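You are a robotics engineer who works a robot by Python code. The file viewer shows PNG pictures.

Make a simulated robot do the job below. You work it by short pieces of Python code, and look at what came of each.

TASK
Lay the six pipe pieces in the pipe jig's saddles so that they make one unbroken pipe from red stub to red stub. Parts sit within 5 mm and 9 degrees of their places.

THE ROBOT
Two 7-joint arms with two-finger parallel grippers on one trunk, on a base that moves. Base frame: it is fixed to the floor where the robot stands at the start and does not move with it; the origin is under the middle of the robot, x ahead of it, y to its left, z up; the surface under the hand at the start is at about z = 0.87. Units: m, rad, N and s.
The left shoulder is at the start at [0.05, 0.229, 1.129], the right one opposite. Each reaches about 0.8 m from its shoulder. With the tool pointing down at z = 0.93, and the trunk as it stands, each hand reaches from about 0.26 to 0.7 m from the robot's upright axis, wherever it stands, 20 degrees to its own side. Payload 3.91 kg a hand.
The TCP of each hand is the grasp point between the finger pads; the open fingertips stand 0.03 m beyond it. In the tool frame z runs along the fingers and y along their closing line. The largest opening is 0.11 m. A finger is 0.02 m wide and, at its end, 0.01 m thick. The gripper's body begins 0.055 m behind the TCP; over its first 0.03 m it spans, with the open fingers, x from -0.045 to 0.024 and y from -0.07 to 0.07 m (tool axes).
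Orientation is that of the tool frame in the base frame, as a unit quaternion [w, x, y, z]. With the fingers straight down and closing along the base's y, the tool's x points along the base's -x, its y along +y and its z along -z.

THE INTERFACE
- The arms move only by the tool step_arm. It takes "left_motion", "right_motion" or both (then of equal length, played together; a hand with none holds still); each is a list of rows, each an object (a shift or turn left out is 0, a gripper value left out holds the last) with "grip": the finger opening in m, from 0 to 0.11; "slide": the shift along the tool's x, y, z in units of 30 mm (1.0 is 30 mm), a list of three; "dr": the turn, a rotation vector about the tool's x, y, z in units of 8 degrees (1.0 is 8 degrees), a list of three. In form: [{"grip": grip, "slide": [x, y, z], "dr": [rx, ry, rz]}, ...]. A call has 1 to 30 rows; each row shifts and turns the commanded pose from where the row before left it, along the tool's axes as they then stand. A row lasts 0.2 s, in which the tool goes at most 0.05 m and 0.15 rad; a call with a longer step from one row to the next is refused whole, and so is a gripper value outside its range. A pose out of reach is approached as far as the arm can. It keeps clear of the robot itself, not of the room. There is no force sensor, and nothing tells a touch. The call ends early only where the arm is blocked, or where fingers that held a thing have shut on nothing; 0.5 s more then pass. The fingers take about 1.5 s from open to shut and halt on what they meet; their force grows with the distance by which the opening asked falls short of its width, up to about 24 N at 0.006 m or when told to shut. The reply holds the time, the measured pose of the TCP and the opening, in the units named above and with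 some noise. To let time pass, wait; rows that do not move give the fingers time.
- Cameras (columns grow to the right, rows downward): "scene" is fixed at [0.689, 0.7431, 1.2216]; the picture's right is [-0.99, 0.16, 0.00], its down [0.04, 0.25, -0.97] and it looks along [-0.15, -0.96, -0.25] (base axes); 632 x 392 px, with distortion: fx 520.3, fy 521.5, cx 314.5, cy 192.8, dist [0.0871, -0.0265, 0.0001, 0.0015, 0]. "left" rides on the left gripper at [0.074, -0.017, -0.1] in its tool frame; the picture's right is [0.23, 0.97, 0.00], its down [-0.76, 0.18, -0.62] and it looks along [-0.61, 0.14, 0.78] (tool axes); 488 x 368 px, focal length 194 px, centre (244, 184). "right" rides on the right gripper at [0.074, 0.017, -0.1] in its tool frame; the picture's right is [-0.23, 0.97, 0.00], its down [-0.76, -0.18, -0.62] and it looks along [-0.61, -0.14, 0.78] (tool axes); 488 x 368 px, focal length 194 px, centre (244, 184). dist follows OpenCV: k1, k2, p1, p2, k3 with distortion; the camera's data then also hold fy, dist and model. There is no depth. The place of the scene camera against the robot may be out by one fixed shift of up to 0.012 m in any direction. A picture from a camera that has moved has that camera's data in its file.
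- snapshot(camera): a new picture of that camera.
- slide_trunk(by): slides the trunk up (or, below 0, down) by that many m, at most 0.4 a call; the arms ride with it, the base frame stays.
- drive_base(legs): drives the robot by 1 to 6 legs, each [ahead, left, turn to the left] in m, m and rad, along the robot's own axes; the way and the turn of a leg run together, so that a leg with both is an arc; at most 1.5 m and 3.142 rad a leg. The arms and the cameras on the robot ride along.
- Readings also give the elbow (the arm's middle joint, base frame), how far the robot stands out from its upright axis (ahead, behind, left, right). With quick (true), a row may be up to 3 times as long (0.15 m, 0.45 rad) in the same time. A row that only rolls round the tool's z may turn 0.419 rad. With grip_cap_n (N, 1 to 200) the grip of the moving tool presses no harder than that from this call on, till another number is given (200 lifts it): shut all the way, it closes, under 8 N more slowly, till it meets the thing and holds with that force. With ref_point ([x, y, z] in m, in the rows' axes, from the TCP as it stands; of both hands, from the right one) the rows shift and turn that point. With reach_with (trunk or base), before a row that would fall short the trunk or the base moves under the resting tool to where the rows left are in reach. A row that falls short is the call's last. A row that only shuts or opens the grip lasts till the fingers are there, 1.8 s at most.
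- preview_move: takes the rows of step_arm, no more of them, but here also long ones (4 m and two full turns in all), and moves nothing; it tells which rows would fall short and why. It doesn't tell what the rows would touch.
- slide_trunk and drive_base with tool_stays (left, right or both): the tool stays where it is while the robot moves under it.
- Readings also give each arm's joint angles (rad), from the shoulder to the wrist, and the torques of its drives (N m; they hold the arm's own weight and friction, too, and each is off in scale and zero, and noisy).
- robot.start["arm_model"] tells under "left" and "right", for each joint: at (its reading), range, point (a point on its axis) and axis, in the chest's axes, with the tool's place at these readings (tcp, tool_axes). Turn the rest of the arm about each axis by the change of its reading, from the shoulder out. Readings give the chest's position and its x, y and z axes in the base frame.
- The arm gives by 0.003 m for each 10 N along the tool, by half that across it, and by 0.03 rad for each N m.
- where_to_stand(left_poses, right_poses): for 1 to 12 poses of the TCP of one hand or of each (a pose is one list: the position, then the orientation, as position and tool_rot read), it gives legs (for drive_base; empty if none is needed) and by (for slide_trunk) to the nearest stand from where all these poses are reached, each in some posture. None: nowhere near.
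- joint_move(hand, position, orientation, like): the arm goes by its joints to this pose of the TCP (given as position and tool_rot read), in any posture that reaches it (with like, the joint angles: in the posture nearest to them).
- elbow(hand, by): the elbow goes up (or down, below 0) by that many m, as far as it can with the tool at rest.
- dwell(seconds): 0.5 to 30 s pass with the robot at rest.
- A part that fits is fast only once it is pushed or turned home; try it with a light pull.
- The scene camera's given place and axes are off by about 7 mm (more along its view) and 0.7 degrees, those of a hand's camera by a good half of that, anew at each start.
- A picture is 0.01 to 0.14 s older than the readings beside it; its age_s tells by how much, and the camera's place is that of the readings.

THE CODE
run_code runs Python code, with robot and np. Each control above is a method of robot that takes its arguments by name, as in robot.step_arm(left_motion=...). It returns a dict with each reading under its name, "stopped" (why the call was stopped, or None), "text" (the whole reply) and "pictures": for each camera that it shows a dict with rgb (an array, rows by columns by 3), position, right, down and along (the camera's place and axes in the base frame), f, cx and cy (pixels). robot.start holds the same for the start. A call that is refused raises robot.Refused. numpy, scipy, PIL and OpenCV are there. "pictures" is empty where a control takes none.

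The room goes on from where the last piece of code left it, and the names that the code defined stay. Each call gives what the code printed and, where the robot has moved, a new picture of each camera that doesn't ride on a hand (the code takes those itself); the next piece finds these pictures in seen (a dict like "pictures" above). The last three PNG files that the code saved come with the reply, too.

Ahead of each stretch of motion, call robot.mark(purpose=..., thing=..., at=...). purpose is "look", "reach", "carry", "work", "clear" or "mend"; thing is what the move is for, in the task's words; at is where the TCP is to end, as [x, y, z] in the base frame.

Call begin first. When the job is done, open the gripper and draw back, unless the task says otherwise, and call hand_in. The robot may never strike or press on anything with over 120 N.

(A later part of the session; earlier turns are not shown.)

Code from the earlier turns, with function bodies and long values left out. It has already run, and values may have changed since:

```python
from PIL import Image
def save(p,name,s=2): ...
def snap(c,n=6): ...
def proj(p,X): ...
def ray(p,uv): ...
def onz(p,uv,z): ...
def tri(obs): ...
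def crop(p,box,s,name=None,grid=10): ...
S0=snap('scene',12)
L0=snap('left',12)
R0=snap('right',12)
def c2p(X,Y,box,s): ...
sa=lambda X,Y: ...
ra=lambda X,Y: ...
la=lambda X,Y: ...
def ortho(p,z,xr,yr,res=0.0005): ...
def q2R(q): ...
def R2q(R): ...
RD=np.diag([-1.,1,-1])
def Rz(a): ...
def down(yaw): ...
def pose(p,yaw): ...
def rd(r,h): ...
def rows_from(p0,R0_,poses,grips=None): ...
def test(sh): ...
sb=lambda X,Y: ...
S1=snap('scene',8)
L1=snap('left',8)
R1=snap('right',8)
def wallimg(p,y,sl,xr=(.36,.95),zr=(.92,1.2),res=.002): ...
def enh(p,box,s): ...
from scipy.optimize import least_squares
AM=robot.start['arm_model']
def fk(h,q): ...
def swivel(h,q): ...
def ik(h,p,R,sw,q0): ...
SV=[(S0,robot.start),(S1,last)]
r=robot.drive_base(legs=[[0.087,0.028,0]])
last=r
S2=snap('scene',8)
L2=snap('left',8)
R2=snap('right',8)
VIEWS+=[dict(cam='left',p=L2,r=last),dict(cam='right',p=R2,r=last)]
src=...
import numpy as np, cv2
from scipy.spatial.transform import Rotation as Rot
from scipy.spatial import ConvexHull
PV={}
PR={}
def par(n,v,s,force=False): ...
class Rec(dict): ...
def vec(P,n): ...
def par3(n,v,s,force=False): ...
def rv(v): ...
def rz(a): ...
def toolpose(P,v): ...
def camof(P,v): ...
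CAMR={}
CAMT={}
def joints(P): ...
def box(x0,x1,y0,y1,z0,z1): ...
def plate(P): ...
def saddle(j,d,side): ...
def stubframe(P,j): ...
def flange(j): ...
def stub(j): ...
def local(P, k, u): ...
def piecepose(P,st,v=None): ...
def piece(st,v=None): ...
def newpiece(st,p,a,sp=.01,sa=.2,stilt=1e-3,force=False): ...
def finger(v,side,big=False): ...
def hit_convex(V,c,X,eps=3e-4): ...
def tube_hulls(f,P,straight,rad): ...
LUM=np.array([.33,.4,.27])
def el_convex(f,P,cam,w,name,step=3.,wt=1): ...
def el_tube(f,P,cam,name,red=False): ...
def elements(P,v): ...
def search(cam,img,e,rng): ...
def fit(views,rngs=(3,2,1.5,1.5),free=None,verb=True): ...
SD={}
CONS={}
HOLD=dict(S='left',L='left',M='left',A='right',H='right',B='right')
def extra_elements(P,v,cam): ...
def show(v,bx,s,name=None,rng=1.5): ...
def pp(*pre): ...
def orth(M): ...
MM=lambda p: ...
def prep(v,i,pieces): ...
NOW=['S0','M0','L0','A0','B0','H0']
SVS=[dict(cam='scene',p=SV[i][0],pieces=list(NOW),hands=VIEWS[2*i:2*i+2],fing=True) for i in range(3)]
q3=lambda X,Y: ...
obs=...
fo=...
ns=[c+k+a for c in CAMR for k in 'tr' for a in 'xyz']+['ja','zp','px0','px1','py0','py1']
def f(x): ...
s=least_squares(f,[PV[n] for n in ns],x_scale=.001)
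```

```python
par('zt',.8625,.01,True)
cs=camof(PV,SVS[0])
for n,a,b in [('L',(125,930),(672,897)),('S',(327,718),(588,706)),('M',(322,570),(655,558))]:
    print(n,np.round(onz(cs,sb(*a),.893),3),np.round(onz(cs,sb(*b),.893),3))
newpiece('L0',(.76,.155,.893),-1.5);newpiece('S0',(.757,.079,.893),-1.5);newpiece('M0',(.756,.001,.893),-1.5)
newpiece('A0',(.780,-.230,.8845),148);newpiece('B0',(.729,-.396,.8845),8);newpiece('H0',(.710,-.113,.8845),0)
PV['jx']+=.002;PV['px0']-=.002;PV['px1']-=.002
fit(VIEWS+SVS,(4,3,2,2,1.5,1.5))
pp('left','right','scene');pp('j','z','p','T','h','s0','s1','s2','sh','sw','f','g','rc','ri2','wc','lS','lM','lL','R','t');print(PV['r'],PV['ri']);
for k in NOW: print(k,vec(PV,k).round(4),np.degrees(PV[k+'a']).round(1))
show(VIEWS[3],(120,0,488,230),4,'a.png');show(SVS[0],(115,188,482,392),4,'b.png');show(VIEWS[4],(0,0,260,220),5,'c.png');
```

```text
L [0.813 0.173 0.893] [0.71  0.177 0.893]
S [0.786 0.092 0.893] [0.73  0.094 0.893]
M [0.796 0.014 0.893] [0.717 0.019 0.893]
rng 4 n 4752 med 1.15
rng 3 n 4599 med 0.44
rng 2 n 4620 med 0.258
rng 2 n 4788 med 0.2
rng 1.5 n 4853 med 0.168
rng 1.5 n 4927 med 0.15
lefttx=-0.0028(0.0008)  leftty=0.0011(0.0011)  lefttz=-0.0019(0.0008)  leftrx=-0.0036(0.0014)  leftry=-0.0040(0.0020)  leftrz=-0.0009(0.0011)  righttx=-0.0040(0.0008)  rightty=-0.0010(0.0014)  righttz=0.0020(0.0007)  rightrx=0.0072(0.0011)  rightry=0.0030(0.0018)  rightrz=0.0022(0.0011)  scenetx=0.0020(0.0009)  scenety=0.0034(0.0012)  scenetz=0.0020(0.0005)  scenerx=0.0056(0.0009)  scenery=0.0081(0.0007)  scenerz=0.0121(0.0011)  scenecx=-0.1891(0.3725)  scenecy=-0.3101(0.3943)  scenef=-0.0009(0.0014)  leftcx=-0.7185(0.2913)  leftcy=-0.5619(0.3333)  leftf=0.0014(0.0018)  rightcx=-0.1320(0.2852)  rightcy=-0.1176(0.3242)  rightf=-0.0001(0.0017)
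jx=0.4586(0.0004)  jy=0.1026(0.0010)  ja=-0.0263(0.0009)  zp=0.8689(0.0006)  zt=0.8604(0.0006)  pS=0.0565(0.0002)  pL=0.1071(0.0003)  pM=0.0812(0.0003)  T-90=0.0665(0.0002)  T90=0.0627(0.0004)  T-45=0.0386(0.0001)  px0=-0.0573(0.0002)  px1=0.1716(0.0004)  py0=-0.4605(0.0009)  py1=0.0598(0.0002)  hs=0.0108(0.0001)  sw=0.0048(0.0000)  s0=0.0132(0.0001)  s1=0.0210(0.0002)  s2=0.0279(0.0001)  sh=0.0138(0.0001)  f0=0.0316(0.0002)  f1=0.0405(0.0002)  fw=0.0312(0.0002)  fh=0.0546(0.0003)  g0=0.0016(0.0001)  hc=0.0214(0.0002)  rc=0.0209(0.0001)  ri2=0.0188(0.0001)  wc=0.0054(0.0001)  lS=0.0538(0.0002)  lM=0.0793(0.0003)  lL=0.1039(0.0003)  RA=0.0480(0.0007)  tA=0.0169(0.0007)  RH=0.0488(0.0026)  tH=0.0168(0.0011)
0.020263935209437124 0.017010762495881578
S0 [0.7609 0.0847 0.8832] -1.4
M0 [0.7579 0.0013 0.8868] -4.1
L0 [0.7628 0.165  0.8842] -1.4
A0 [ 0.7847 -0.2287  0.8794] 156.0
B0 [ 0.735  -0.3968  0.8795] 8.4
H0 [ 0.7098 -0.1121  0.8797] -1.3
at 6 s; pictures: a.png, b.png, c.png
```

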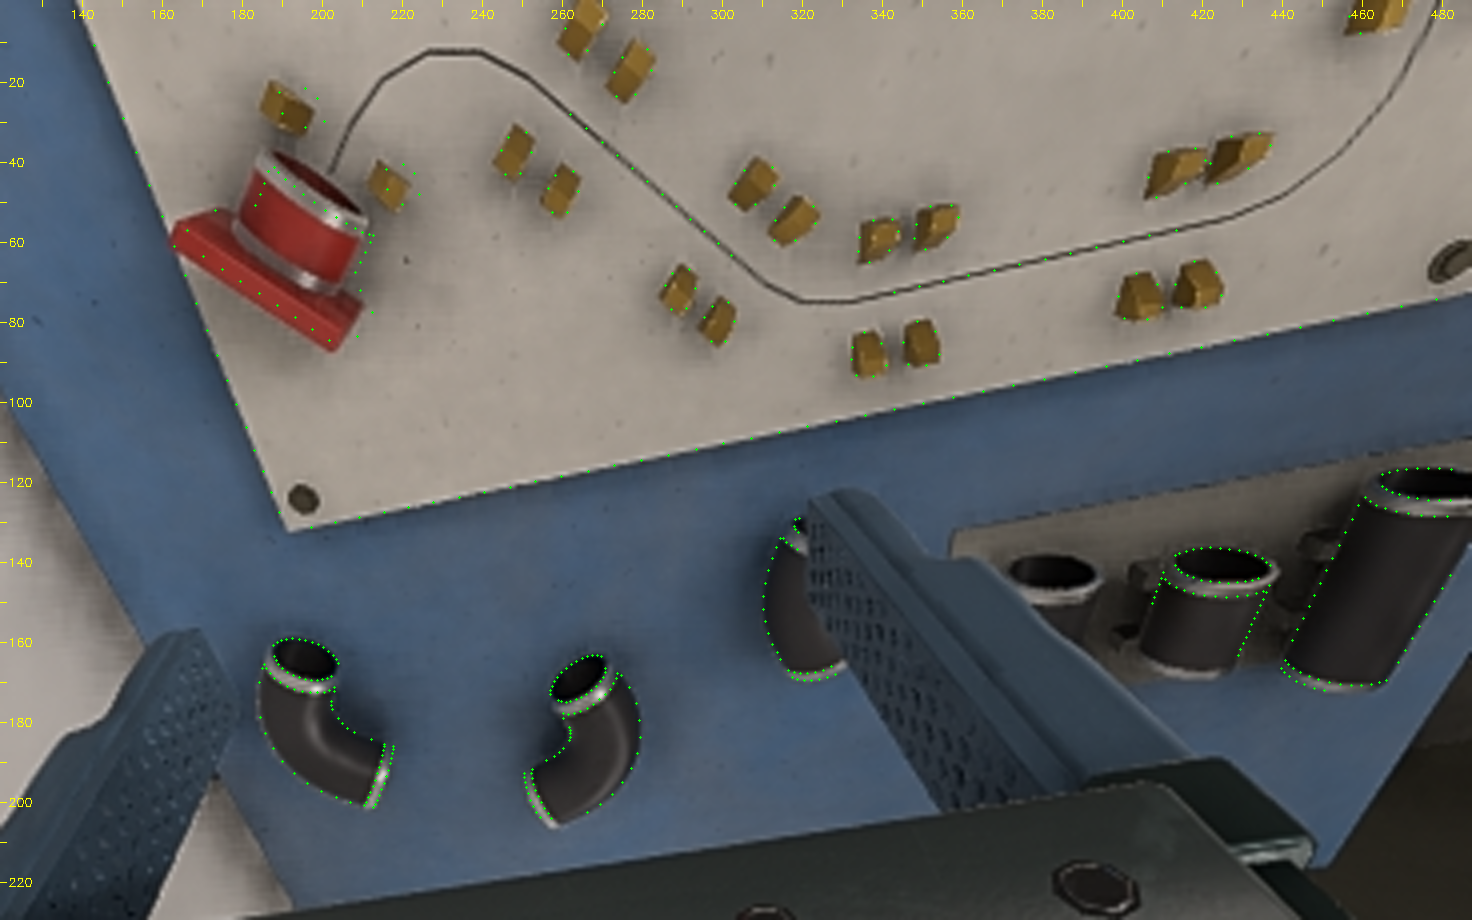

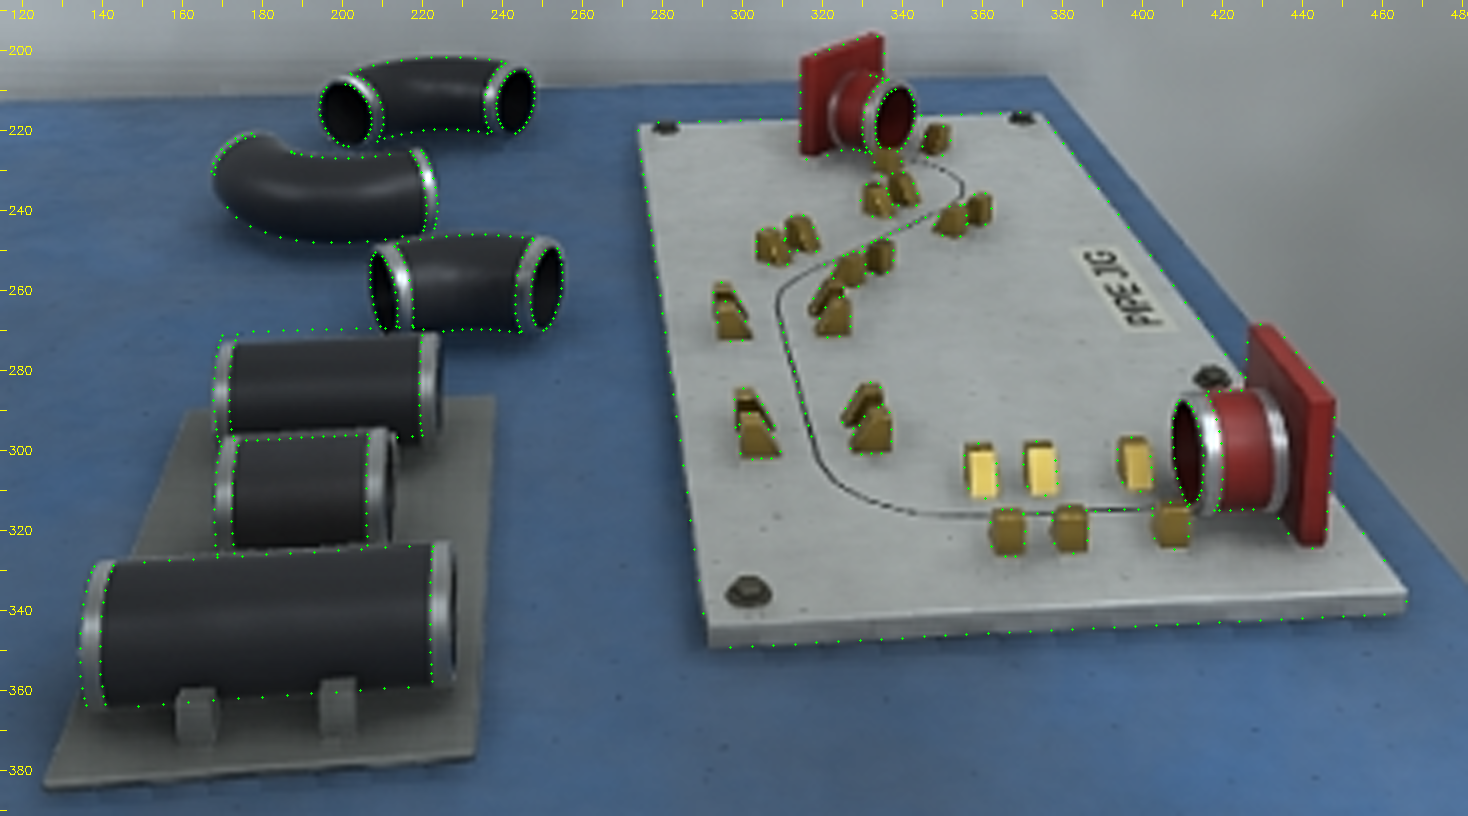

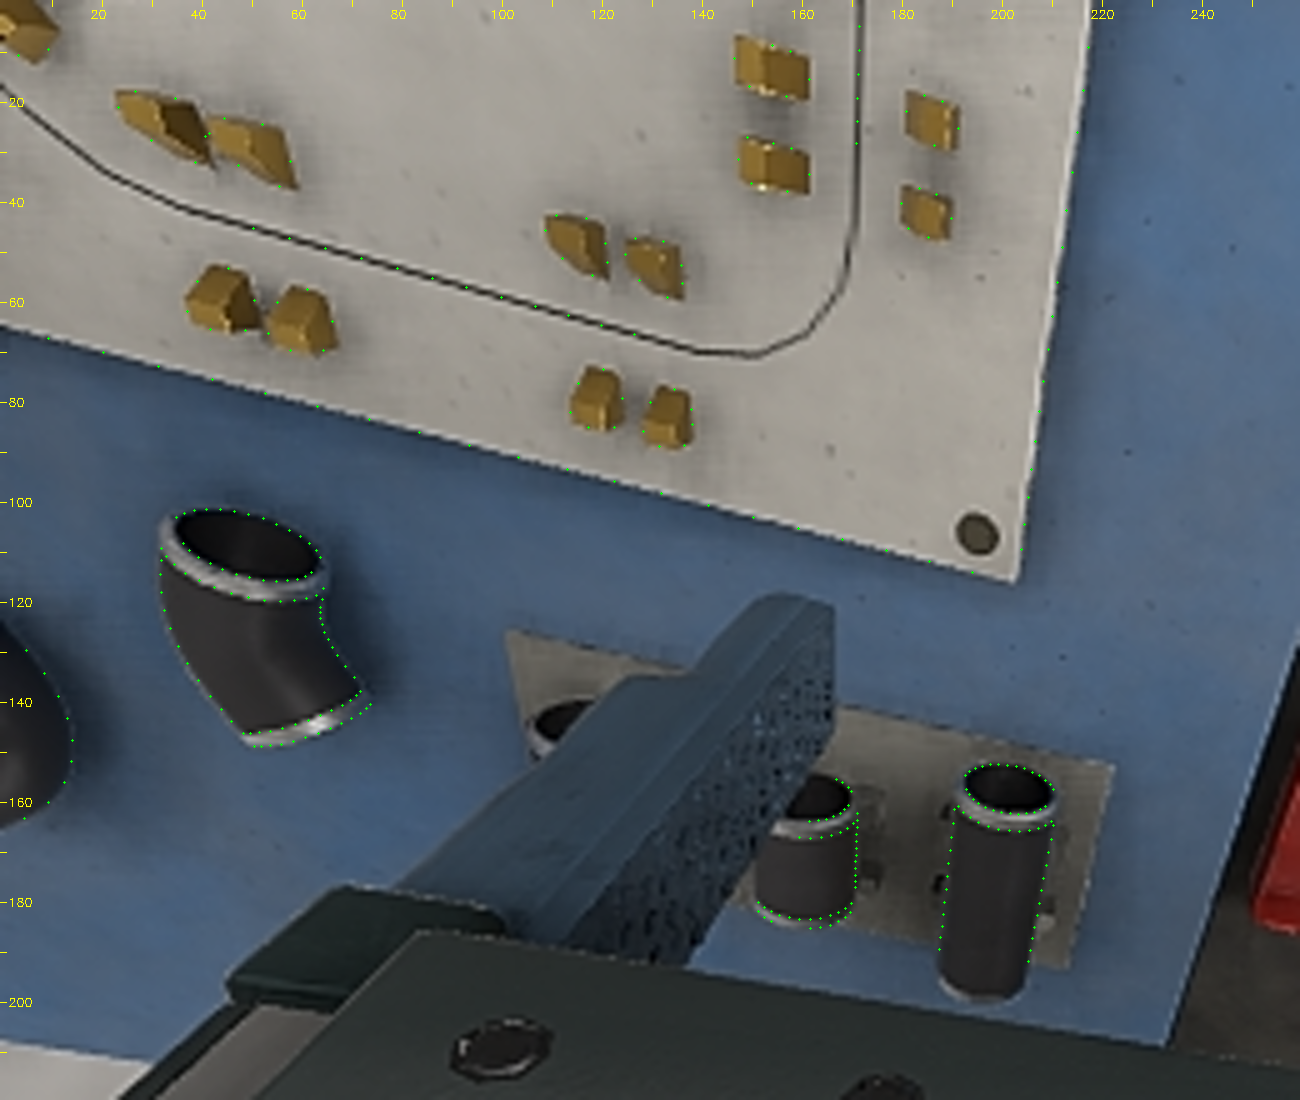

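```python
PV['T90']=PV['T-90'];CONS['T']=(lambda P:P['T90']-P['T-90'],1e-4)
newpiece('M0',(.759,.005,.8837),-1.5,force=True)
fit(VIEWS+SVS,(2.5,2,1.5,1.5,1.2))
def rep():
    pp('left','right','scene');pp('j','z','p','T','h','s0','s1','s2','sh','sw','f','g','rc','ri2','wc','lS','lM','lL','R','t');print(PV['r'],PV['ri']);
    for k in NOW: print(k,vec(PV,k).round(4),np.degrees([PV[k+'a'],PV[k+'roll'],PV[k+'pit']]).round(2))
rep()
def fshow(v,side,s=9):
    cam=camof(PV,v);t,R=toolpose(PV,v);o=v['open']/2
    c=proj(cam,t+R@[0,side*(o+.005),.005]).astype(int); bx=(c[0]-40,c[1]-35,c[0]+40,c[1]+35)
    im=crop(v['p'],bx,s,None); im=np.clip(255*(im/255.)**.7,0,255).astype(np.uint8)
    V=box(-.01,.01,side*o,side*(o+.01),-.04,.03)@R.T+t
    for i in range(8):
        for b in(1,2,4):
            if i&b==0:
                for u in proj(cam,np.linspace(V[i],V[i|b],12)): cv2.circle(im,(int((u[0]-bx[0]+.5)*s),int((u[1]-bx[1]+.5)*s)),1,(0,255,0),-1)
    return im
Image.fromarray(np.vstack([np.hstack([fshow(VIEWS[i],s) for s in(-1,1)]) for i in(0,1)])).save('a.png')
show(SVS[0],(310,80,570,210),5,'b.png');
```

```text
rng 2.5 n 5158 med 0.153
rng 2 n 5158 med 0.141
rng 1.5 n 5142 med 0.138
rng 1.5 n 5148 med 0.134
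rng 1.2 n 5103 med 0.131
lefttx=-0.0023(0.0007)  leftty=0.0006(0.0011)  lefttz=-0.0013(0.0008)  leftrx=-0.0032(0.0014)  leftry=-0.0049(0.0019)  leftrz=-0.0018(0.0011)  righttx=-0.0035(0.0007)  rightty=-0.0002(0.0014)  righttz=0.0022(0.0007)  rightrx=0.0085(0.0010)  rightry=0.0019(0.0017)  rightrz=0.0022(0.0011)  scenetx=0.0016(0.0009)  scenety=0.0033(0.0012)  scenetz=0.0014(0.0005)  scenerx=0.0048(0.0008)  scenery=0.0085(0.0007)  scenerz=0.0124(0.0011)  scenecx=-0.1111(0.3722)  scenecy=-0.2636(0.3942)  scenef=-0.0002(0.0014)  leftcx=-0.6928(0.2879)  leftcy=-0.5807(0.3334)  leftf=0.0014(0.0018)  rightcx=-0.0634(0.2788)  rightcy=-0.1566(0.3106)  rightf=0.0001(0.0017)
jx=0.4583(0.0004)  jy=0.1022(0.0010)  ja=-0.0260(0.0009)  zp=0.8692(0.0006)  zt=0.8604(0.0006)  pS=0.0567(0.0002)  pL=0.1069(0.0003)  pM=0.0818(0.0002)  T-90=0.0664(0.0001)  T90=0.0663(0.0002)  T-45=0.0385(0.0001)  px0=-0.0571(0.0002)  px1=0.1716(0.0004)  py0=-0.4599(0.0009)  py1=0.0597(0.0002)  hs=0.0108(0.0001)  sw=0.0048(0.0000)  s0=0.0132(0.0001)  s1=0.0210(0.0002)  s2=0.0278(0.0001)  sh=0.0138(0.0001)  f0=0.0314(0.0002)  f1=0.0403(0.0002)  fw=0.0313(0.0002)  fh=0.0542(0.0002)  g0=0.0014(0.0001)  hc=0.0209(0.0001)  rc=0.0209(0.0001)  ri2=0.0186(0.0001)  wc=0.0055(0.0001)  lS=0.0538(0.0002)  lM=0.0790(0.0002)  lL=0.1039(0.0003)  RA=0.0478(0.0007)  tA=0.0171(0.0007)  RH=0.0497(0.0026)  tH=0.0165(0.0011)
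0.020240853475546727 0.016971128503839975
S0 [0.7605 0.0846 0.8832] [-1.34  0.    0.  ]
M0 [0.7583 0.004  0.8837] [-1.7 -0.  -0. ]
L0 [0.7624 0.1648 0.8841] [-1.29  0.   -0.01]
A0 [ 0.7844 -0.2286  0.8798] [156.06  -0.    -0.  ]
B0 [ 0.7348 -0.3966  0.88  ] [8.41 0.01 0.01]
H0 [ 0.7095 -0.1121  0.88  ] [-1.38  0.01  0.01]
at 6 s; pictures: a.png, b.png
```

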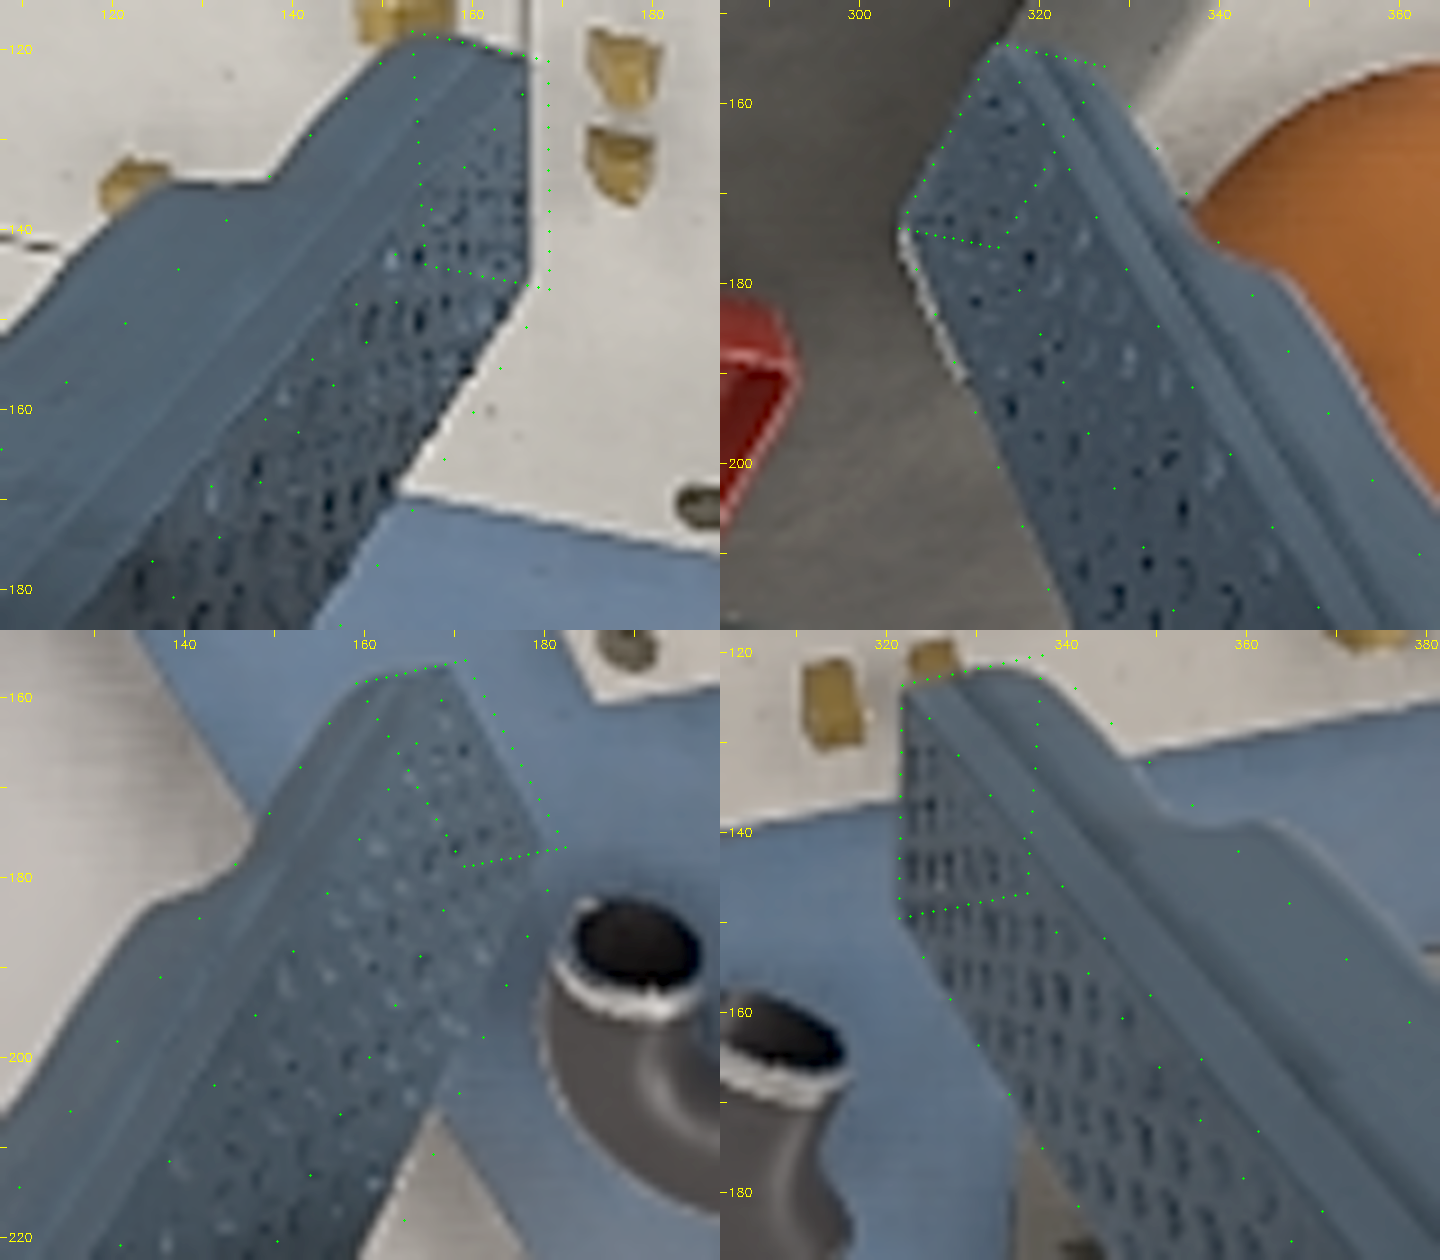

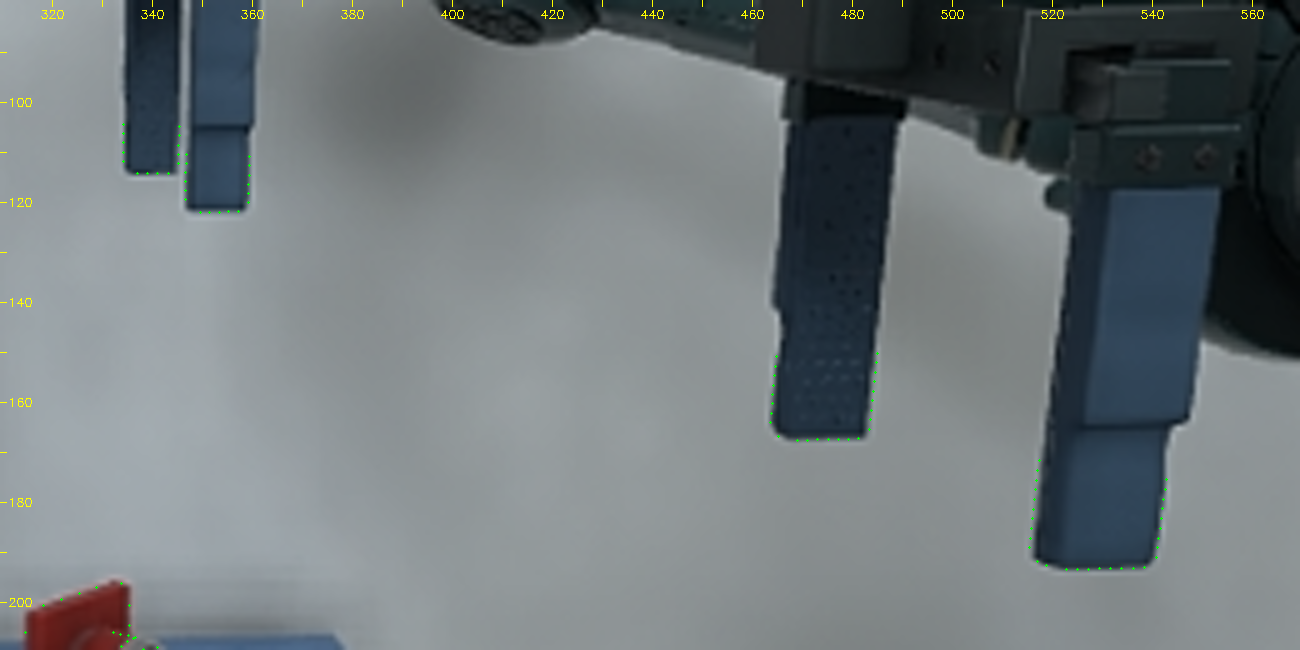

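```python
par('padz',.03,.0005);par('padx',.01,.0005);par('pady',0,.0003)
def extra_elements(P,v,cam):
    if v['cam']=='scene' or not v.get('pads'): return []
    E=[];t,R=toolpose(P,v)
    for s in(-1,1):
        def g1(P,s=s):
            t,R=toolpose(P,v); return np.array([[x,s*(v['open']/2+P['pady']),P['padz']] for x in np.linspace(-.007,.007,6)])@R.T+t
        def g2(P,s=s):
            t,R=toolpose(P,v); return np.array([[-P['padx'],s*(v['open']/2+P['pady']),z] for z in np.linspace(-.025,.026,8)])@R.T+t
        for g,T,O in((g1,R[:,0],R[:,2]),(g2,R[:,2],-R[:,0])):
            X=g(P);E.append(dict(g=g,X=X,T=np.tile(T,(len(X),1)),O=np.tile(O,(len(X),1)),w=None,kind='abs',name='pad',wt=1,ok=np.ones(len(X),bool)))
    return E
for v in VIEWS: v['pads']=True
fit(VIEWS+SVS,(2.5,1.5,1.2)); rep()
CMD={h:list(toolpose(PV,VIEWS[4+i])) for i,h in enumerate(('left','right'))}
YAW={'left':0.,'right':0.};GR={'left':.11,'right':.11}
from scipy.interpolate import BSpline
def curve(h,pts,yaws):
    p0,R0_=CMD[h]; tilt=Rot.from_matrix(R0_@down(YAW[h]).T).as_rotvec()
    C=np.array([[*p0,YAW[h]]]+[[*p,y] for p,y in zip(pts,yaws)],float); k=min(3,len(C)-1)
    kn=np.r_[[0]*k,np.linspace(0,1,len(C)-k+1),[1]*k]; D=BSpline(kn,C,k)(np.linspace(0,1,400))
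    return D,tilt
def cost(D,v): d=np.diff(D,axis=0); return np.r_[0,np.cumsum(((np.linalg.norm(d[:,:3],axis=1)/v)**4+(np.radians(d[:,3])/.14)**4)**.25+1e-9)]
def prof(n):
    i=np.arange(n); w=np.minimum(1,np.minimum((i+1)/2.5,(n-i-.4)/3)); return np.cumsum(w)/w.sum(),w.max()/w.sum()
def plan(moves,v=.044,nmin=2):
    Ds={h:curve(h,m['pts'],m['yaws']) for h,m in moves.items()}; n=nmin
    while max(cost(D,v)[-1] for D,_ in Ds.values())*prof(n)[1]>1: n+=1
    s=prof(n)[0]; out={};ends={}
    for h,(D,tilt) in Ds.items():
        c=cost(D,v); W=np.stack([np.interp(s*c[-1],c,D[:,k]) for k in range(4)],-1)
        Rx=moves[h].get('tilt',np.zeros(3))
        ps=[(w[:3],rv(tilt*(1-f)+Rx*f)@down(w[3])) for w,f in zip(W,s)]
        g=moves[h].get('grip'); gs=None
        if g is not None:
            gs=[None]*n; gs[min(n-1,moves[h].get('gi',1))]=g
        out[h+'_motion']=rows_from(*CMD[h],ps,gs); ends[h]=(ps[-1],W[-1,3],g,W)
    return out,ends
def brief(r):
    print('t',r['t'],'stopped',r['stopped'],'chest',r['chest position'],'out',r['stands out'])
    for h in('left','right'):
        p,R=rd(r,h); print(h,p,'err mm',((p-CMD[h][0])*1e3).round(1),'deg',np.degrees(Rot.from_matrix(R@CMD[h][1].T).as_rotvec()).round(2),'open',r[h+'_opening'],'elbow',r[h+'_elbow'],'sw %.0f'%swivel(h,r[h+'_joint angles']),'\n   q',r[h+'_joint angles'],'tq',r[h+'_joint torques'])
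def run(pl,**kw):
    global last
    out,ends=pl
    pv=robot.preview_move(**out)['text']
    if 'every row is in reach' not in pv: print('NOT MOVED:',pv); raise RuntimeError(pv)
    r=robot.step_arm(**out,**kw); last=r
    for h,(e,y,g,W) in ends.items():
        CMD[h]=list(e);YAW[h]=y
        if g is not None: GR[h]=g
    brief(r)
    if r['stopped']: print(r['text']); raise RuntimeError('stopped')
    return r
def grip(h,g,**kw):
    global last
    last=robot.step_arm(**{h+'_motion':[{'grip':g}]},**kw); GR[h]=g; brief(last); return last
def look(h,pads=False):
    v=dict(cam=h,p=snap(h,6),r=last,pads=pads); prep(v,len(VIEWS),NOW); VIEWS.append(v); return v
g=vec(PV,'S0'); ya=np.degrees(PV['S0a'])
robot.mark(purpose='reach',thing='short straight pipe piece',at=(g+[0,0,.022]).tolist())
run(plan({'left':dict(pts=[g+[-.02,.01,.17],g+[0,0,.068]],yaws=[ya,ya],grip=.062)}))
v=look('left',True); show(v,(0,0,488,280),3,'a.png');
```

```text
rng 2.5 n 5365 med 0.14
rng 1.5 n 5284 med 0.141
rng 1.2 n 5233 med 0.134
lefttx=-0.0031(0.0004)  leftty=0.0013(0.0002)  lefttz=-0.0017(0.0005)  leftrx=-0.0043(0.0010)  leftry=-0.0042(0.0016)  leftrz=-0.0004(0.0009)  righttx=-0.0033(0.0004)  rightty=0.0003(0.0002)  righttz=0.0024(0.0005)  rightrx=0.0075(0.0009)  rightry=0.0015(0.0014)  rightrz=0.0032(0.0009)  scenetx=0.0027(0.0007)  scenety=0.0042(0.0011)  scenetz=0.0018(0.0005)  scenerx=0.0050(0.0008)  scenery=0.0084(0.0007)  scenerz=0.0114(0.0010)  scenecx=-0.1562(0.3714)  scenecy=-0.2481(0.3882)  scenef=0.0001(0.0014)  leftcx=-0.8628(0.2583)  leftcy=-0.6699(0.2804)  leftf=0.0006(0.0016)  rightcx=-0.2039(0.2650)  rightcy=-0.2302(0.2657)  rightf=0.0002(0.0014)
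jx=0.4587(0.0003)  jy=0.1032(0.0003)  ja=-0.0272(0.0008)  zp=0.8694(0.0003)  zt=0.8607(0.0004)  pS=0.0567(0.0001)  pL=0.1069(0.0002)  pM=0.0817(0.0002)  T-90=0.0664(0.0001)  T90=0.0663(0.0001)  T-45=0.0385(0.0001)  px0=-0.0571(0.0002)  px1=0.1716(0.0002)  py0=-0.4597(0.0005)  py1=0.0598(0.0002)  hs=0.0108(0.0000)  sw=0.0048(0.0000)  s0=0.0132(0.0001)  s1=0.0210(0.0002)  s2=0.0278(0.0001)  sh=0.0138(0.0001)  f0=0.0314(0.0002)  f1=0.0403(0.0001)  fw=0.0313(0.0002)  fh=0.0542(0.0002)  g0=0.0013(0.0001)  hc=0.0209(0.0001)  rc=0.0209(0.0001)  ri2=0.0186(0.0001)  wc=0.0055(0.0001)  lS=0.0538(0.0002)  lM=0.0790(0.0002)  lL=0.1039(0.0002)  RA=0.0479(0.0007)  tA=0.0169(0.0007)  RH=0.0497(0.0027)  tH=0.0165(0.0011)  padz=0.0297(0.0004)  padx=0.0097(0.0003)  pady=0.0004(0.0002)
0.02023404776808402 0.016955232752644645
S0 [0.7608 0.0854 0.8835] [-1.37  0.    0.  ]
M0 [0.7585 0.0049 0.884 ] [-1.71 -0.   -0.  ]
L0 [0.7628 0.1656 0.8844] [-1.34  0.   -0.01]
A0 [ 0.7843 -0.2277  0.88  ] [156.04  -0.    -0.  ]
B0 [ 0.7345 -0.3954  0.8802] [8.32 0.   0.01]
H0 [ 0.7096 -0.1113  0.8802] [-1.41  0.01  0.01]
t 7.9 stopped None chest [0.1468, -0.0105, 1.13] out [0.659, 0.295, 0.321, 0.461]
left [0.7572 0.0856 0.9503] err mm [-3.6  0.2 -1.2] deg [ 0.11 -0.23  0.11] open 0.0619 elbow [0.5073, 0.2523, 1.1357] sw 1 
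   q [1.597, 0.157, -1.59, 0.801, 1.597, -1.578, 0.62] tq [17.29, -0.03, 3.49, 0.13, -0.05, 0.08, 0.0]
right [ 0.642  -0.2055  1.1405] err mm [ 0.1  0.8 -0.6] deg [0.03 0.02 0.02] open 0.1101 elbow [0.4526, -0.4027, 1.1997] sw -11 
   q [1.822, 0.611, -1.299, 1.417, -1.415, 2.009, -2.272] tq [15.29, -0.13, 5.3, -0.75, 0.11, 0.07, 0.07]
at 8 s; pictures: scene, a.png
```

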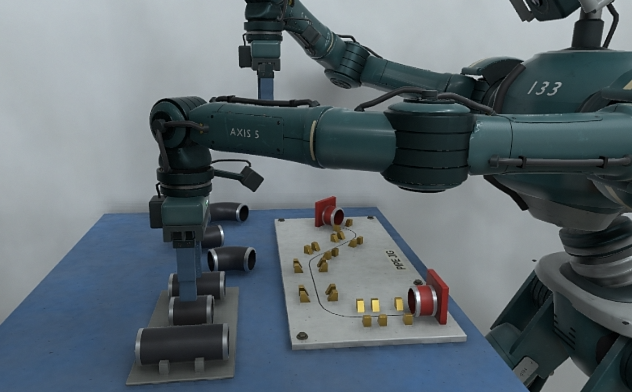

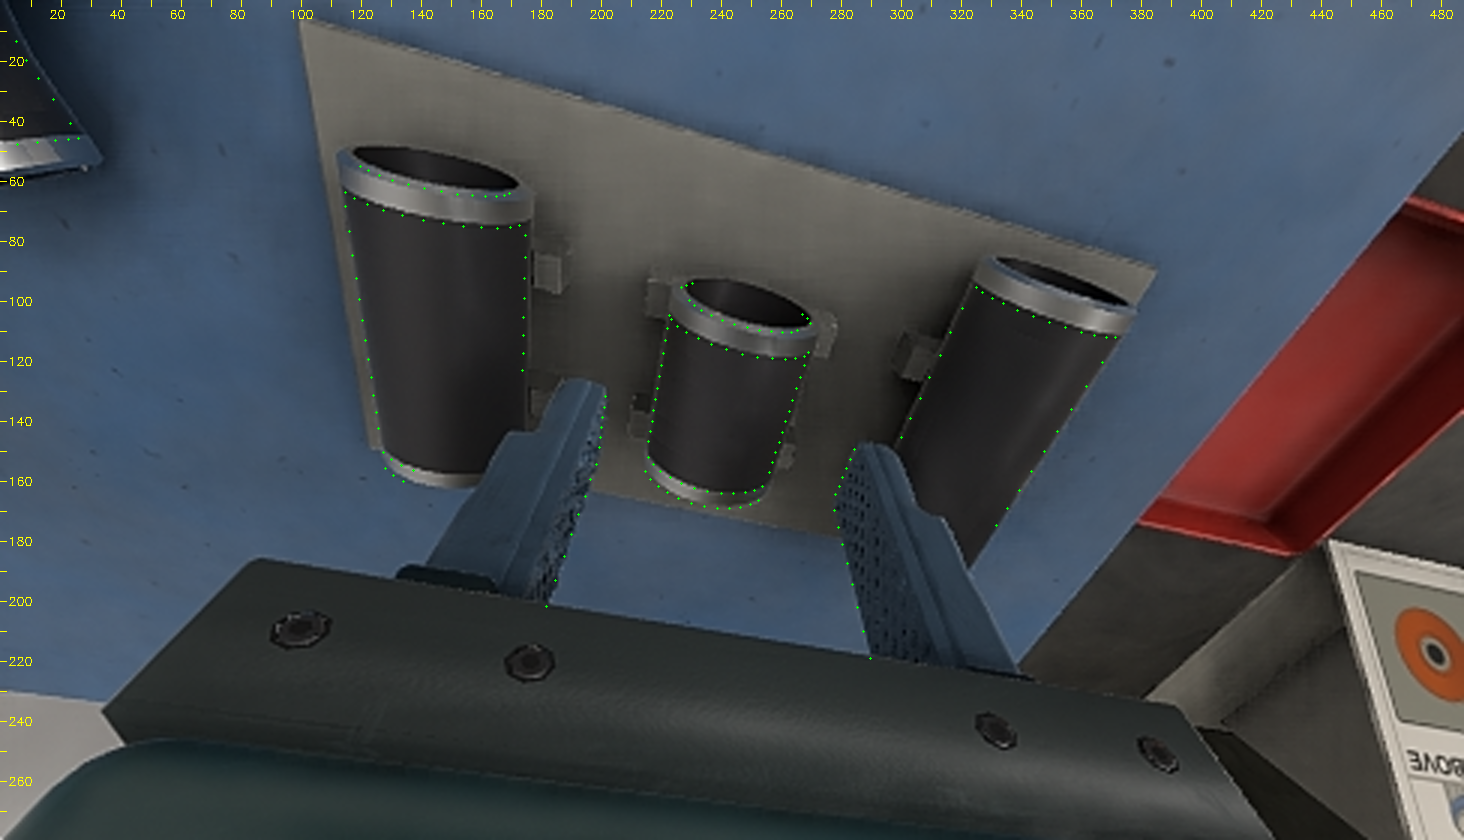

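```python
print(v['p']['position'],v['tp'])
p=snap('left',3); print(p['position'], np.abs(p['rgb'].astype(float)-v['p']['rgb']).mean())
fit(VIEWS+SVS,(2,1.5,1.2)); rep()
print(toolpose(PV,v)[0],CMD['left'][0])
for r_ in (robot.start,VIEWS[4]['r'],last): print(fk('left',r_['left_joint angles'])[0]+r_['chest position']-r_['left_position'])
cam=camof(PV,v)
Image.fromarray(ortho(cam,.876,(.68,.84),(-.05,.22),.0002)).save('a.png')
```

```text
[0.6842 0.0701 1.0499] [0.7578227  0.08571767 0.95033551]
[0.6842 0.0701 1.0499] 0.6476672012354479
rng 2 n 5493 med 0.14
rng 1.5 n 5446 med 0.14
rng 1.2 n 5385 med 0.131
lefttx=-0.0033(0.0004)  leftty=0.0012(0.0002)  lefttz=-0.0018(0.0004)  leftrx=-0.0041(0.0009)  leftry=-0.0041(0.0015)  leftrz=-0.0016(0.0009)  righttx=-0.0042(0.0004)  rightty=0.0005(0.0002)  righttz=0.0025(0.0004)  rightrx=0.0083(0.0008)  rightry=0.0029(0.0013)  rightrz=0.0019(0.0008)  scenetx=0.0015(0.0006)  scenety=0.0034(0.0010)  scenetz=0.0014(0.0004)  scenerx=0.0048(0.0008)  scenery=0.0085(0.0007)  scenerz=0.0125(0.0009)  scenecx=-0.1168(0.3691)  scenecy=-0.2214(0.3873)  scenef=-0.0002(0.0013)  leftcx=-0.7911(0.2435)  leftcy=-0.4890(0.2669)  leftf=0.0004(0.0015)  rightcx=-0.1152(0.2493)  rightcy=-0.2056(0.2503)  rightf=-0.0011(0.0014)
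jx=0.4586(0.0003)  jy=0.1031(0.0003)  ja=-0.0260(0.0007)  zp=0.8696(0.0003)  zt=0.8609(0.0003)  pS=0.0565(0.0001)  pL=0.1068(0.0002)  pM=0.0817(0.0002)  T-90=0.0663(0.0001)  T90=0.0663(0.0001)  T-45=0.0385(0.0001)  px0=-0.0571(0.0002)  px1=0.1714(0.0002)  py0=-0.4595(0.0004)  py1=0.0597(0.0002)  hs=0.0108(0.0000)  sw=0.0048(0.0000)  s0=0.0132(0.0001)  s1=0.0210(0.0002)  s2=0.0278(0.0001)  sh=0.0138(0.0001)  f0=0.0314(0.0002)  f1=0.0403(0.0001)  fw=0.0312(0.0002)  fh=0.0541(0.0002)  g0=0.0014(0.0001)  hc=0.0209(0.0001)  rc=0.0210(0.0001)  ri2=0.0186(0.0001)  wc=0.0055(0.0001)  lS=0.0538(0.0002)  lM=0.0789(0.0002)  lL=0.1038(0.0002)  RA=0.0480(0.0007)  tA=0.0168(0.0007)  RH=0.0494(0.0026)  tH=0.0166(0.0011)  padz=0.0298(0.0004)  padx=0.0097(0.0003)  pady=0.0005(0.0001)
0.020280822951908417 0.016920081680681584
S0 [0.7603 0.0856 0.8837] [-1.29  0.    0.  ]
M0 [0.7581 0.0051 0.8842] [-1.54 -0.    0.  ]
L0 [0.7623 0.1656 0.8845] [-1.3  0.  -0. ]
A0 [ 0.7842 -0.2274  0.8802] [156.08  -0.    -0.  ]
B0 [ 0.7347 -0.395   0.8805] [8.4  0.01 0.01]
H0 [ 0.7095 -0.111   0.8804] [-1.31  0.01  0.01]
[0.75826359 0.08550922 0.95036558] [0.7608104  0.08537993 0.95149986]
[-0.00239796 -0.00050949 -0.00030695]
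[ 8.02043584e-04 -9.09494337e-04 -6.95030333e-06]
[ 0.00109772 -0.00201914  0.00015434]
at 8 s; pictures: a.png
```

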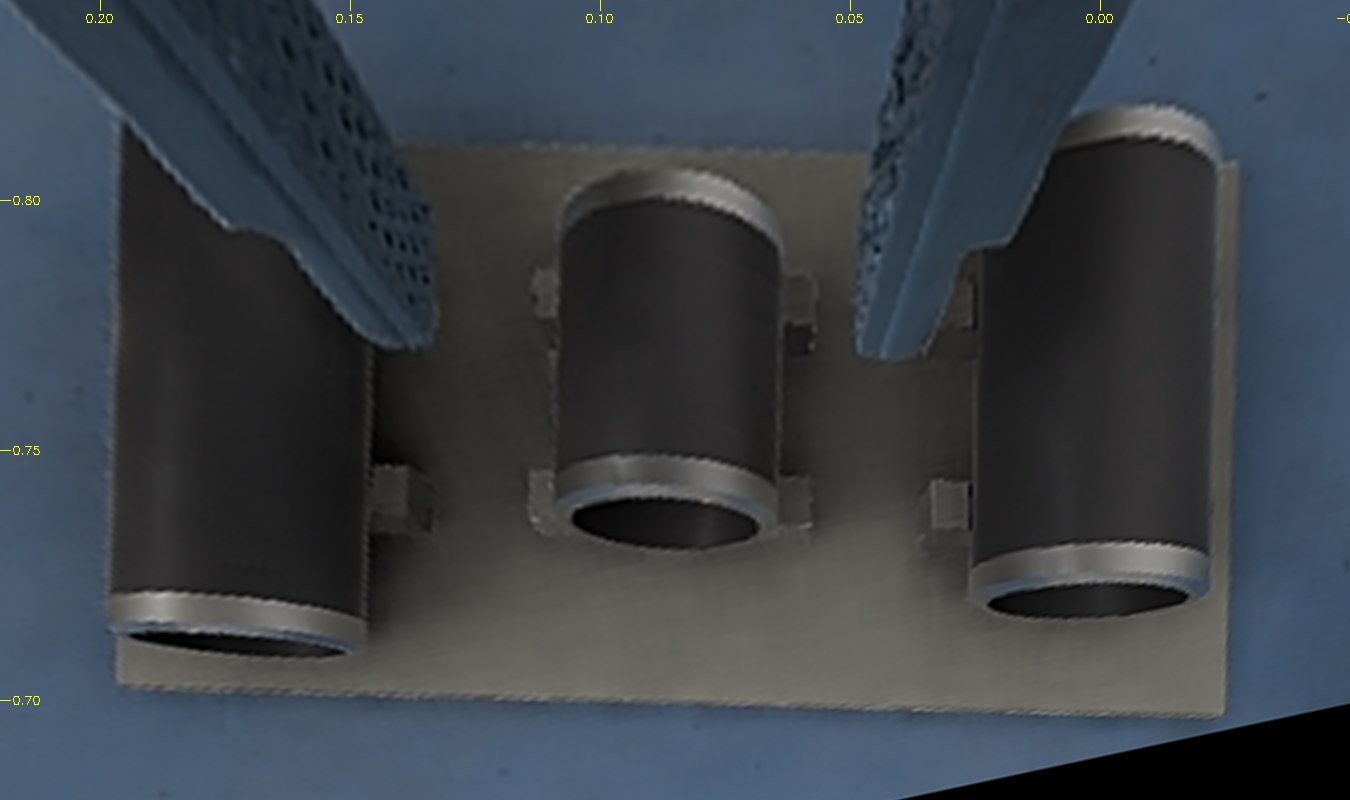

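```python
def sync(h,v,k=1.):
    t,R=toolpose(PV,v); p0,R0_=CMD[h]
    CMD[h]=[p0+k*(t-p0),rv(k*Rot.from_matrix(R@R0_.T).as_rotvec())@R0_]
sync('left',v,.85)
g=vec(PV,'S0');g[2]=.8841+.022; ya=np.degrees(PV['S0a'])
run(plan({'left':dict(pts=[g+[0,0,.025],g],yaws=[ya,ya])},v=.025))
grip('left',.03)
v=look('left'); show(v,(100,40,400,240),4,'a.png');
```

```text
t 9.1 stopped None chest [0.1468, -0.0104, 1.13] out [0.663, 0.295, 0.316, 0.461]
left [0.7596 0.086  0.9074] err mm [-0.7  0.4  1.3] deg [-0.45  0.35  0.03] open 0.0619 elbow [0.5062, 0.2421, 1.1161] sw 0 
   q [1.522, 0.143, -1.59, 0.759, 1.566, -1.518, 0.593] tq [17.13, -1.13, 3.13, -0.04, -0.06, 0.11, 0.14]
right [ 0.642  -0.2055  1.1404] err mm [ 0.1  0.8 -0.7] deg [0.03 0.02 0.02] open 0.1101 elbow [0.4526, -0.4027, 1.1997] sw -11 
   q [1.822, 0.611, -1.299, 1.417, -1.415, 2.009, -2.272] tq [15.85, -0.47, 4.94, -0.62, 0.05, 0.03, 0.07]
t 9.8 stopped None chest [0.1468, -0.0105, 1.13] out [0.663, 0.295, 0.316, 0.461]
left [0.7607 0.086  0.9073] err mm [0.4 0.4 1.2] deg [-0.34  0.23  0.15] open 0.0417 elbow [0.5062, 0.2421, 1.1161] sw 0 
   q [1.522, 0.143, -1.59, 0.761, 1.564, -1.517, 0.595] tq [17.0, 0.22, 3.22, -0.49, 0.04, -0.16, 0.0]
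right [ 0.642  -0.2055  1.1405] err mm [ 0.1  0.8 -0.6] deg [0.03 0.02 0.02] open 0.1101 elbow [0.4526, -0.4027, 1.1997] sw -11 
   q [1.822, 0.611, -1.299, 1.417, -1.415, 2.009, -2.272] tq [15.96, -0.36, 4.9, -0.87, 0.08, 0.06, 0.02]
at 10 s; pictures: scene, a.png
```

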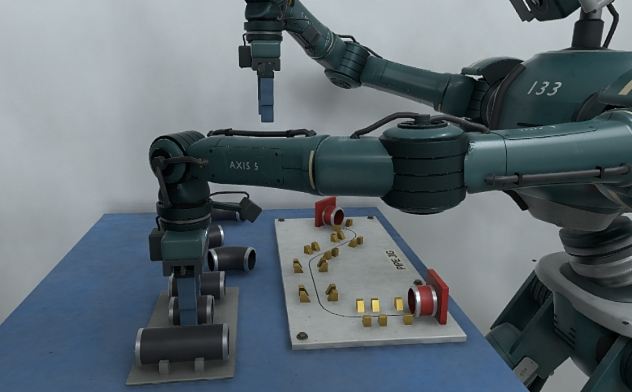

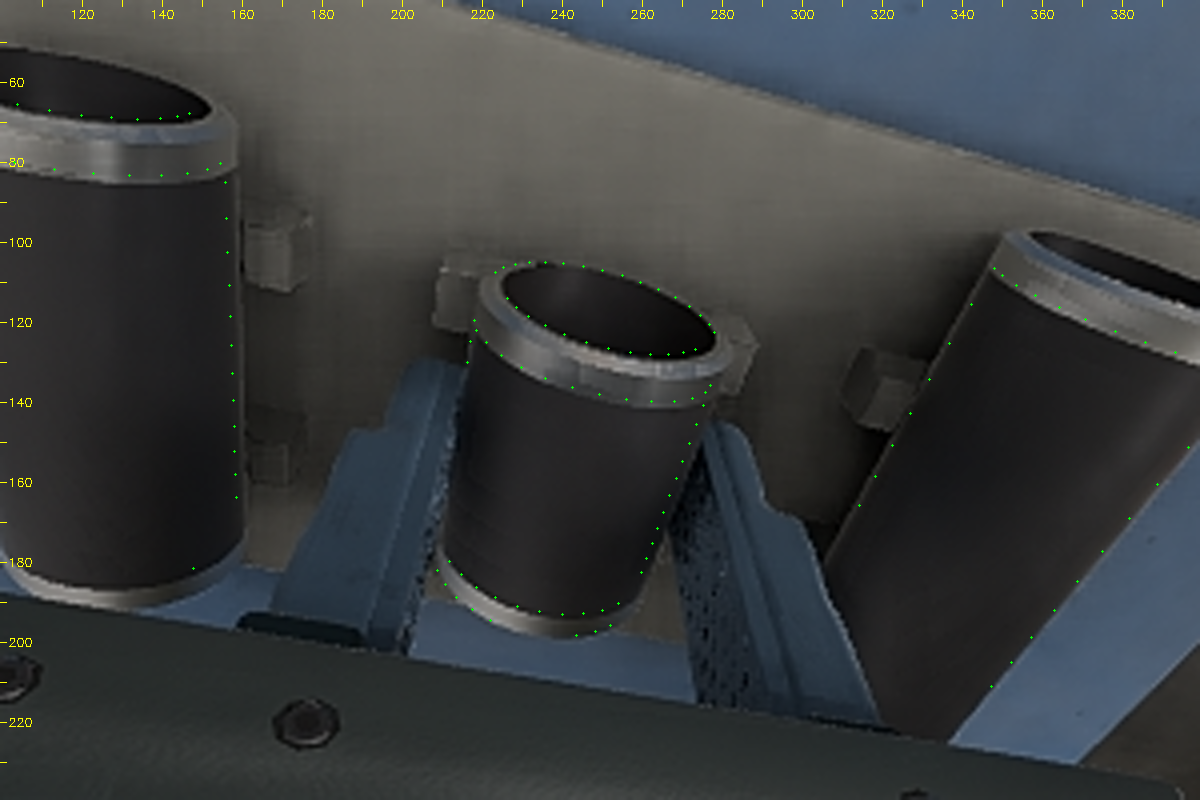

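```python
def held(k,v):
    h=v['cam']; t,Q=toolpose(PV,v); Q=Q@RD; p,R=piecepose(PV,k+'0'); M=Q.T@R
    newpiece(k+'h',Q.T@(p-t),np.degrees(np.arctan2(M[1,0],M[0,0])),.002,.04,.02,True)
    NOW[NOW.index(k+'0')]=k+'h'; v['pieces']=list(NOW)
SLOT=dict(S=0,A=1,L=2,H=3,M=4,B=5)
def slot(k):
    J=joints(PV);i=SLOT[k];(p0,a0),(p1,a1)=J[i],J[i+1]; a=(a0+a1)/2
    if k in 'SML': p=(p0+p1)/2
    else:
        if a1<a0: a+=np.pi
        T=PV['T%d'%round(np.degrees(a1-a0))]; c=p0+rz(a0)@[T,0,0]; R=PV['RH' if k=='H' else 'RA']
        p=c+rz(a)@[0,R/np.cos((a1-a0)/2)-R,0]
    return p+[0,0,PV['hc']],np.degrees(a)
def target(k,near):
    p,a=slot(k); y=a-np.degrees(PV[k+'ha']); per=180 if k in 'SML' else 360
    y+=per*round((near-y)/per); return p-Rz(y)@vec(PV,k+'h'),y
def rep2(v=None):
    pp('j','zp','hc')
    for k in NOW: print(k,vec(PV,k).round(4),np.degrees([PV[k+'a'],PV[k+'roll'],PV[k+'pit']]).round(2))
    if v: print('view corr mm',(vec(PV,v['id']+'t')*1e3).round(2),np.degrees(vec(PV,v['id']+'r')).round(2),{k:(len(x),round(float(np.median(np.abs(x))),2)) for k,x in v['res'].items()})
held('S',v); fit(VIEWS+SVS,(2,1.5),verb=False); rep2(v)
for k in SLOT: print(k,slot(k))
t,y=target('S',0); p0=CMD['left'][0]
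robot.mark(purpose='carry',thing='short straight pipe piece',at=t.tolist())
pl=plan({'left':dict(pts=[p0+[0,0,.05],p0+[-.02,0,.095],t+[.03,0,.1],t+[0,0,.052]],yaws=[y]*4)})
print(pl[1]['left'][3].round(3))
run(pl)
v=look('left'); fit(VIEWS+SVS,(2.5,1.5,1.2),verb=False); rep2(v); show(v,(0,0,488,280),3,'a.png');print(target('S',0),toolpose(PV,v)[0])
```

```text
jx=0.4586(0.0003)  jy=0.1032(0.0002)  ja=-0.0261(0.0007)  zp=0.8695(0.0003)  hc=0.0209(0.0001)
Sh [-0.0006  0.0001 -0.0228] [-0.21 -0.    0.28]
M0 [0.7583 0.0054 0.8841] [-1.46 -0.   -0.  ]
L0 [0.7624 0.1658 0.8845] [-1.24  0.   -0.01]
A0 [ 0.7844 -0.2274  0.8801] [ 1.5606e+02 -0.0000e+00 -1.0000e-02]
B0 [ 0.7348 -0.395   0.8804] [8.39 0.01 0.01]
H0 [ 0.7096 -0.1109  0.8803] [-1.3   0.01  0.02]
view corr mm [-0.42 -0.31 -0.03] [-0.  0.  0.] {'Shsil': (7, 0.86), 'Shcol': (23, 0.2), 'Shin': (12, 0.09), 'Shin2': (16, 0.27), 'Shend': (6, 0.17), 'M0sil': (24, 0.39), 'M0col': (13, 0.66), 'M0in': (12, 0.11), 'L0sil': (17, 0.22), 'L0col': (12, 0.21)}
S (array([0.48685289, 0.10247542, 0.89043751]), np.float64(-1.4944073287213953))
A (array([0.56697386, 0.08625574, 0.89043751]), np.float64(133.5055926712786))
L (array([ 0.57833921, -0.0196968 ,  0.89043751]), np.float64(-91.4944073287214))
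H (array([ 0.57223349, -0.1099212 ,  0.89043751]), np.float64(66.0055926712786))
M (array([ 0.51838322, -0.1662043 ,  0.89043751]), np.float64(-136.4944073287214))
B (array([ 0.4606277 , -0.240497  ,  0.89043751]), np.float64(-91.4944073287214))
[[ 0.76   0.086  0.924 -1.291]
 [ 0.751  0.086  0.957 -1.286]
 [ 0.718  0.088  0.984 -1.284]
 [ 0.676  0.091  0.996 -1.284]
 [ 0.633  0.094  1.002 -1.284]
 [ 0.59   0.097  1.003 -1.284]
 [ 0.547  0.1    0.998 -1.284]
 [ 0.511  0.102  0.986 -1.284]
 [ 0.493  0.102  0.972 -1.284]
 [ 0.487  0.102  0.965 -1.284]]
t 12.3 stopped None chest [0.1471, -0.0095, 1.1282] out [0.543, 0.295, 0.47, 0.461]
left [0.4899 0.1041 0.9676] err mm [2.4 1.7 2.4] deg [-0.34  0.23  0.14] open 0.0415 elbow [0.4457, 0.4052, 1.1468] sw 2 
   q [1.66, 0.695, -1.559, 2.185, 1.67, -1.581, 1.47] tq [11.41, -0.34, 4.49, -0.88, 0.12, -0.05, 0.01]
right [ 0.642  -0.2056  1.1405] err mm [ 0.1  0.7 -0.6] deg [0.03 0.02 0.02] open 0.1101 elbow [0.4539, -0.4019, 1.2019] sw -11 
   q [1.824, 0.609, -1.297, 1.414, -1.414, 2.012, -2.272] tq [15.86, -1.29, 4.77, -0.96, 0.06, -0.01, 0.02]
jx=0.4586(0.0003)  jy=0.1033(0.0002)  ja=-0.0261(0.0006)  zp=0.8696(0.0003)  hc=0.0210(0.0001)
Sh [-0.0007  0.0002 -0.0227] [-0.09 -0.    0.13]
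M0 [0.7583 0.0056 0.8841] [-1.46 -0.   -0.  ]
L0 [0.7624 0.1658 0.8844] [-1.23  0.   -0.  ]
A0 [ 0.7844 -0.2273  0.8801] [ 1.5611e+02 -0.0000e+00 -1.0000e-02]
B0 [ 0.7347 -0.3947  0.8804] [8.37 0.01 0.01]
H0 [ 0.7096 -0.1107  0.8803] [-1.33  0.01  0.02]
view corr mm [-0.26 -0.11 -0.57] [ 0.02  0.   -0.01] {'plate': (21, 0.1), 'sad': (64, 0.13), 'fl': (34, 0.2), 'stubsil': (8, 0.6), 'stubcol': (12, 0.28), 'stubend': (12, 0.45), 'line': (12, 0.1), 'Shsil': (10, 0.62), 'Shcol': (23, 0.08), 'Shin': (12, 0.23), 'Shin2': (16, 0.19), 'Shend': (5, 0.24)}
(array([0.48756617, 0.10239023, 0.91321893]), np.float64(-1.404635887492385)) [0.48974635 0.10466804 0.96768673]
at 12 s; pictures: scene, a.png
```

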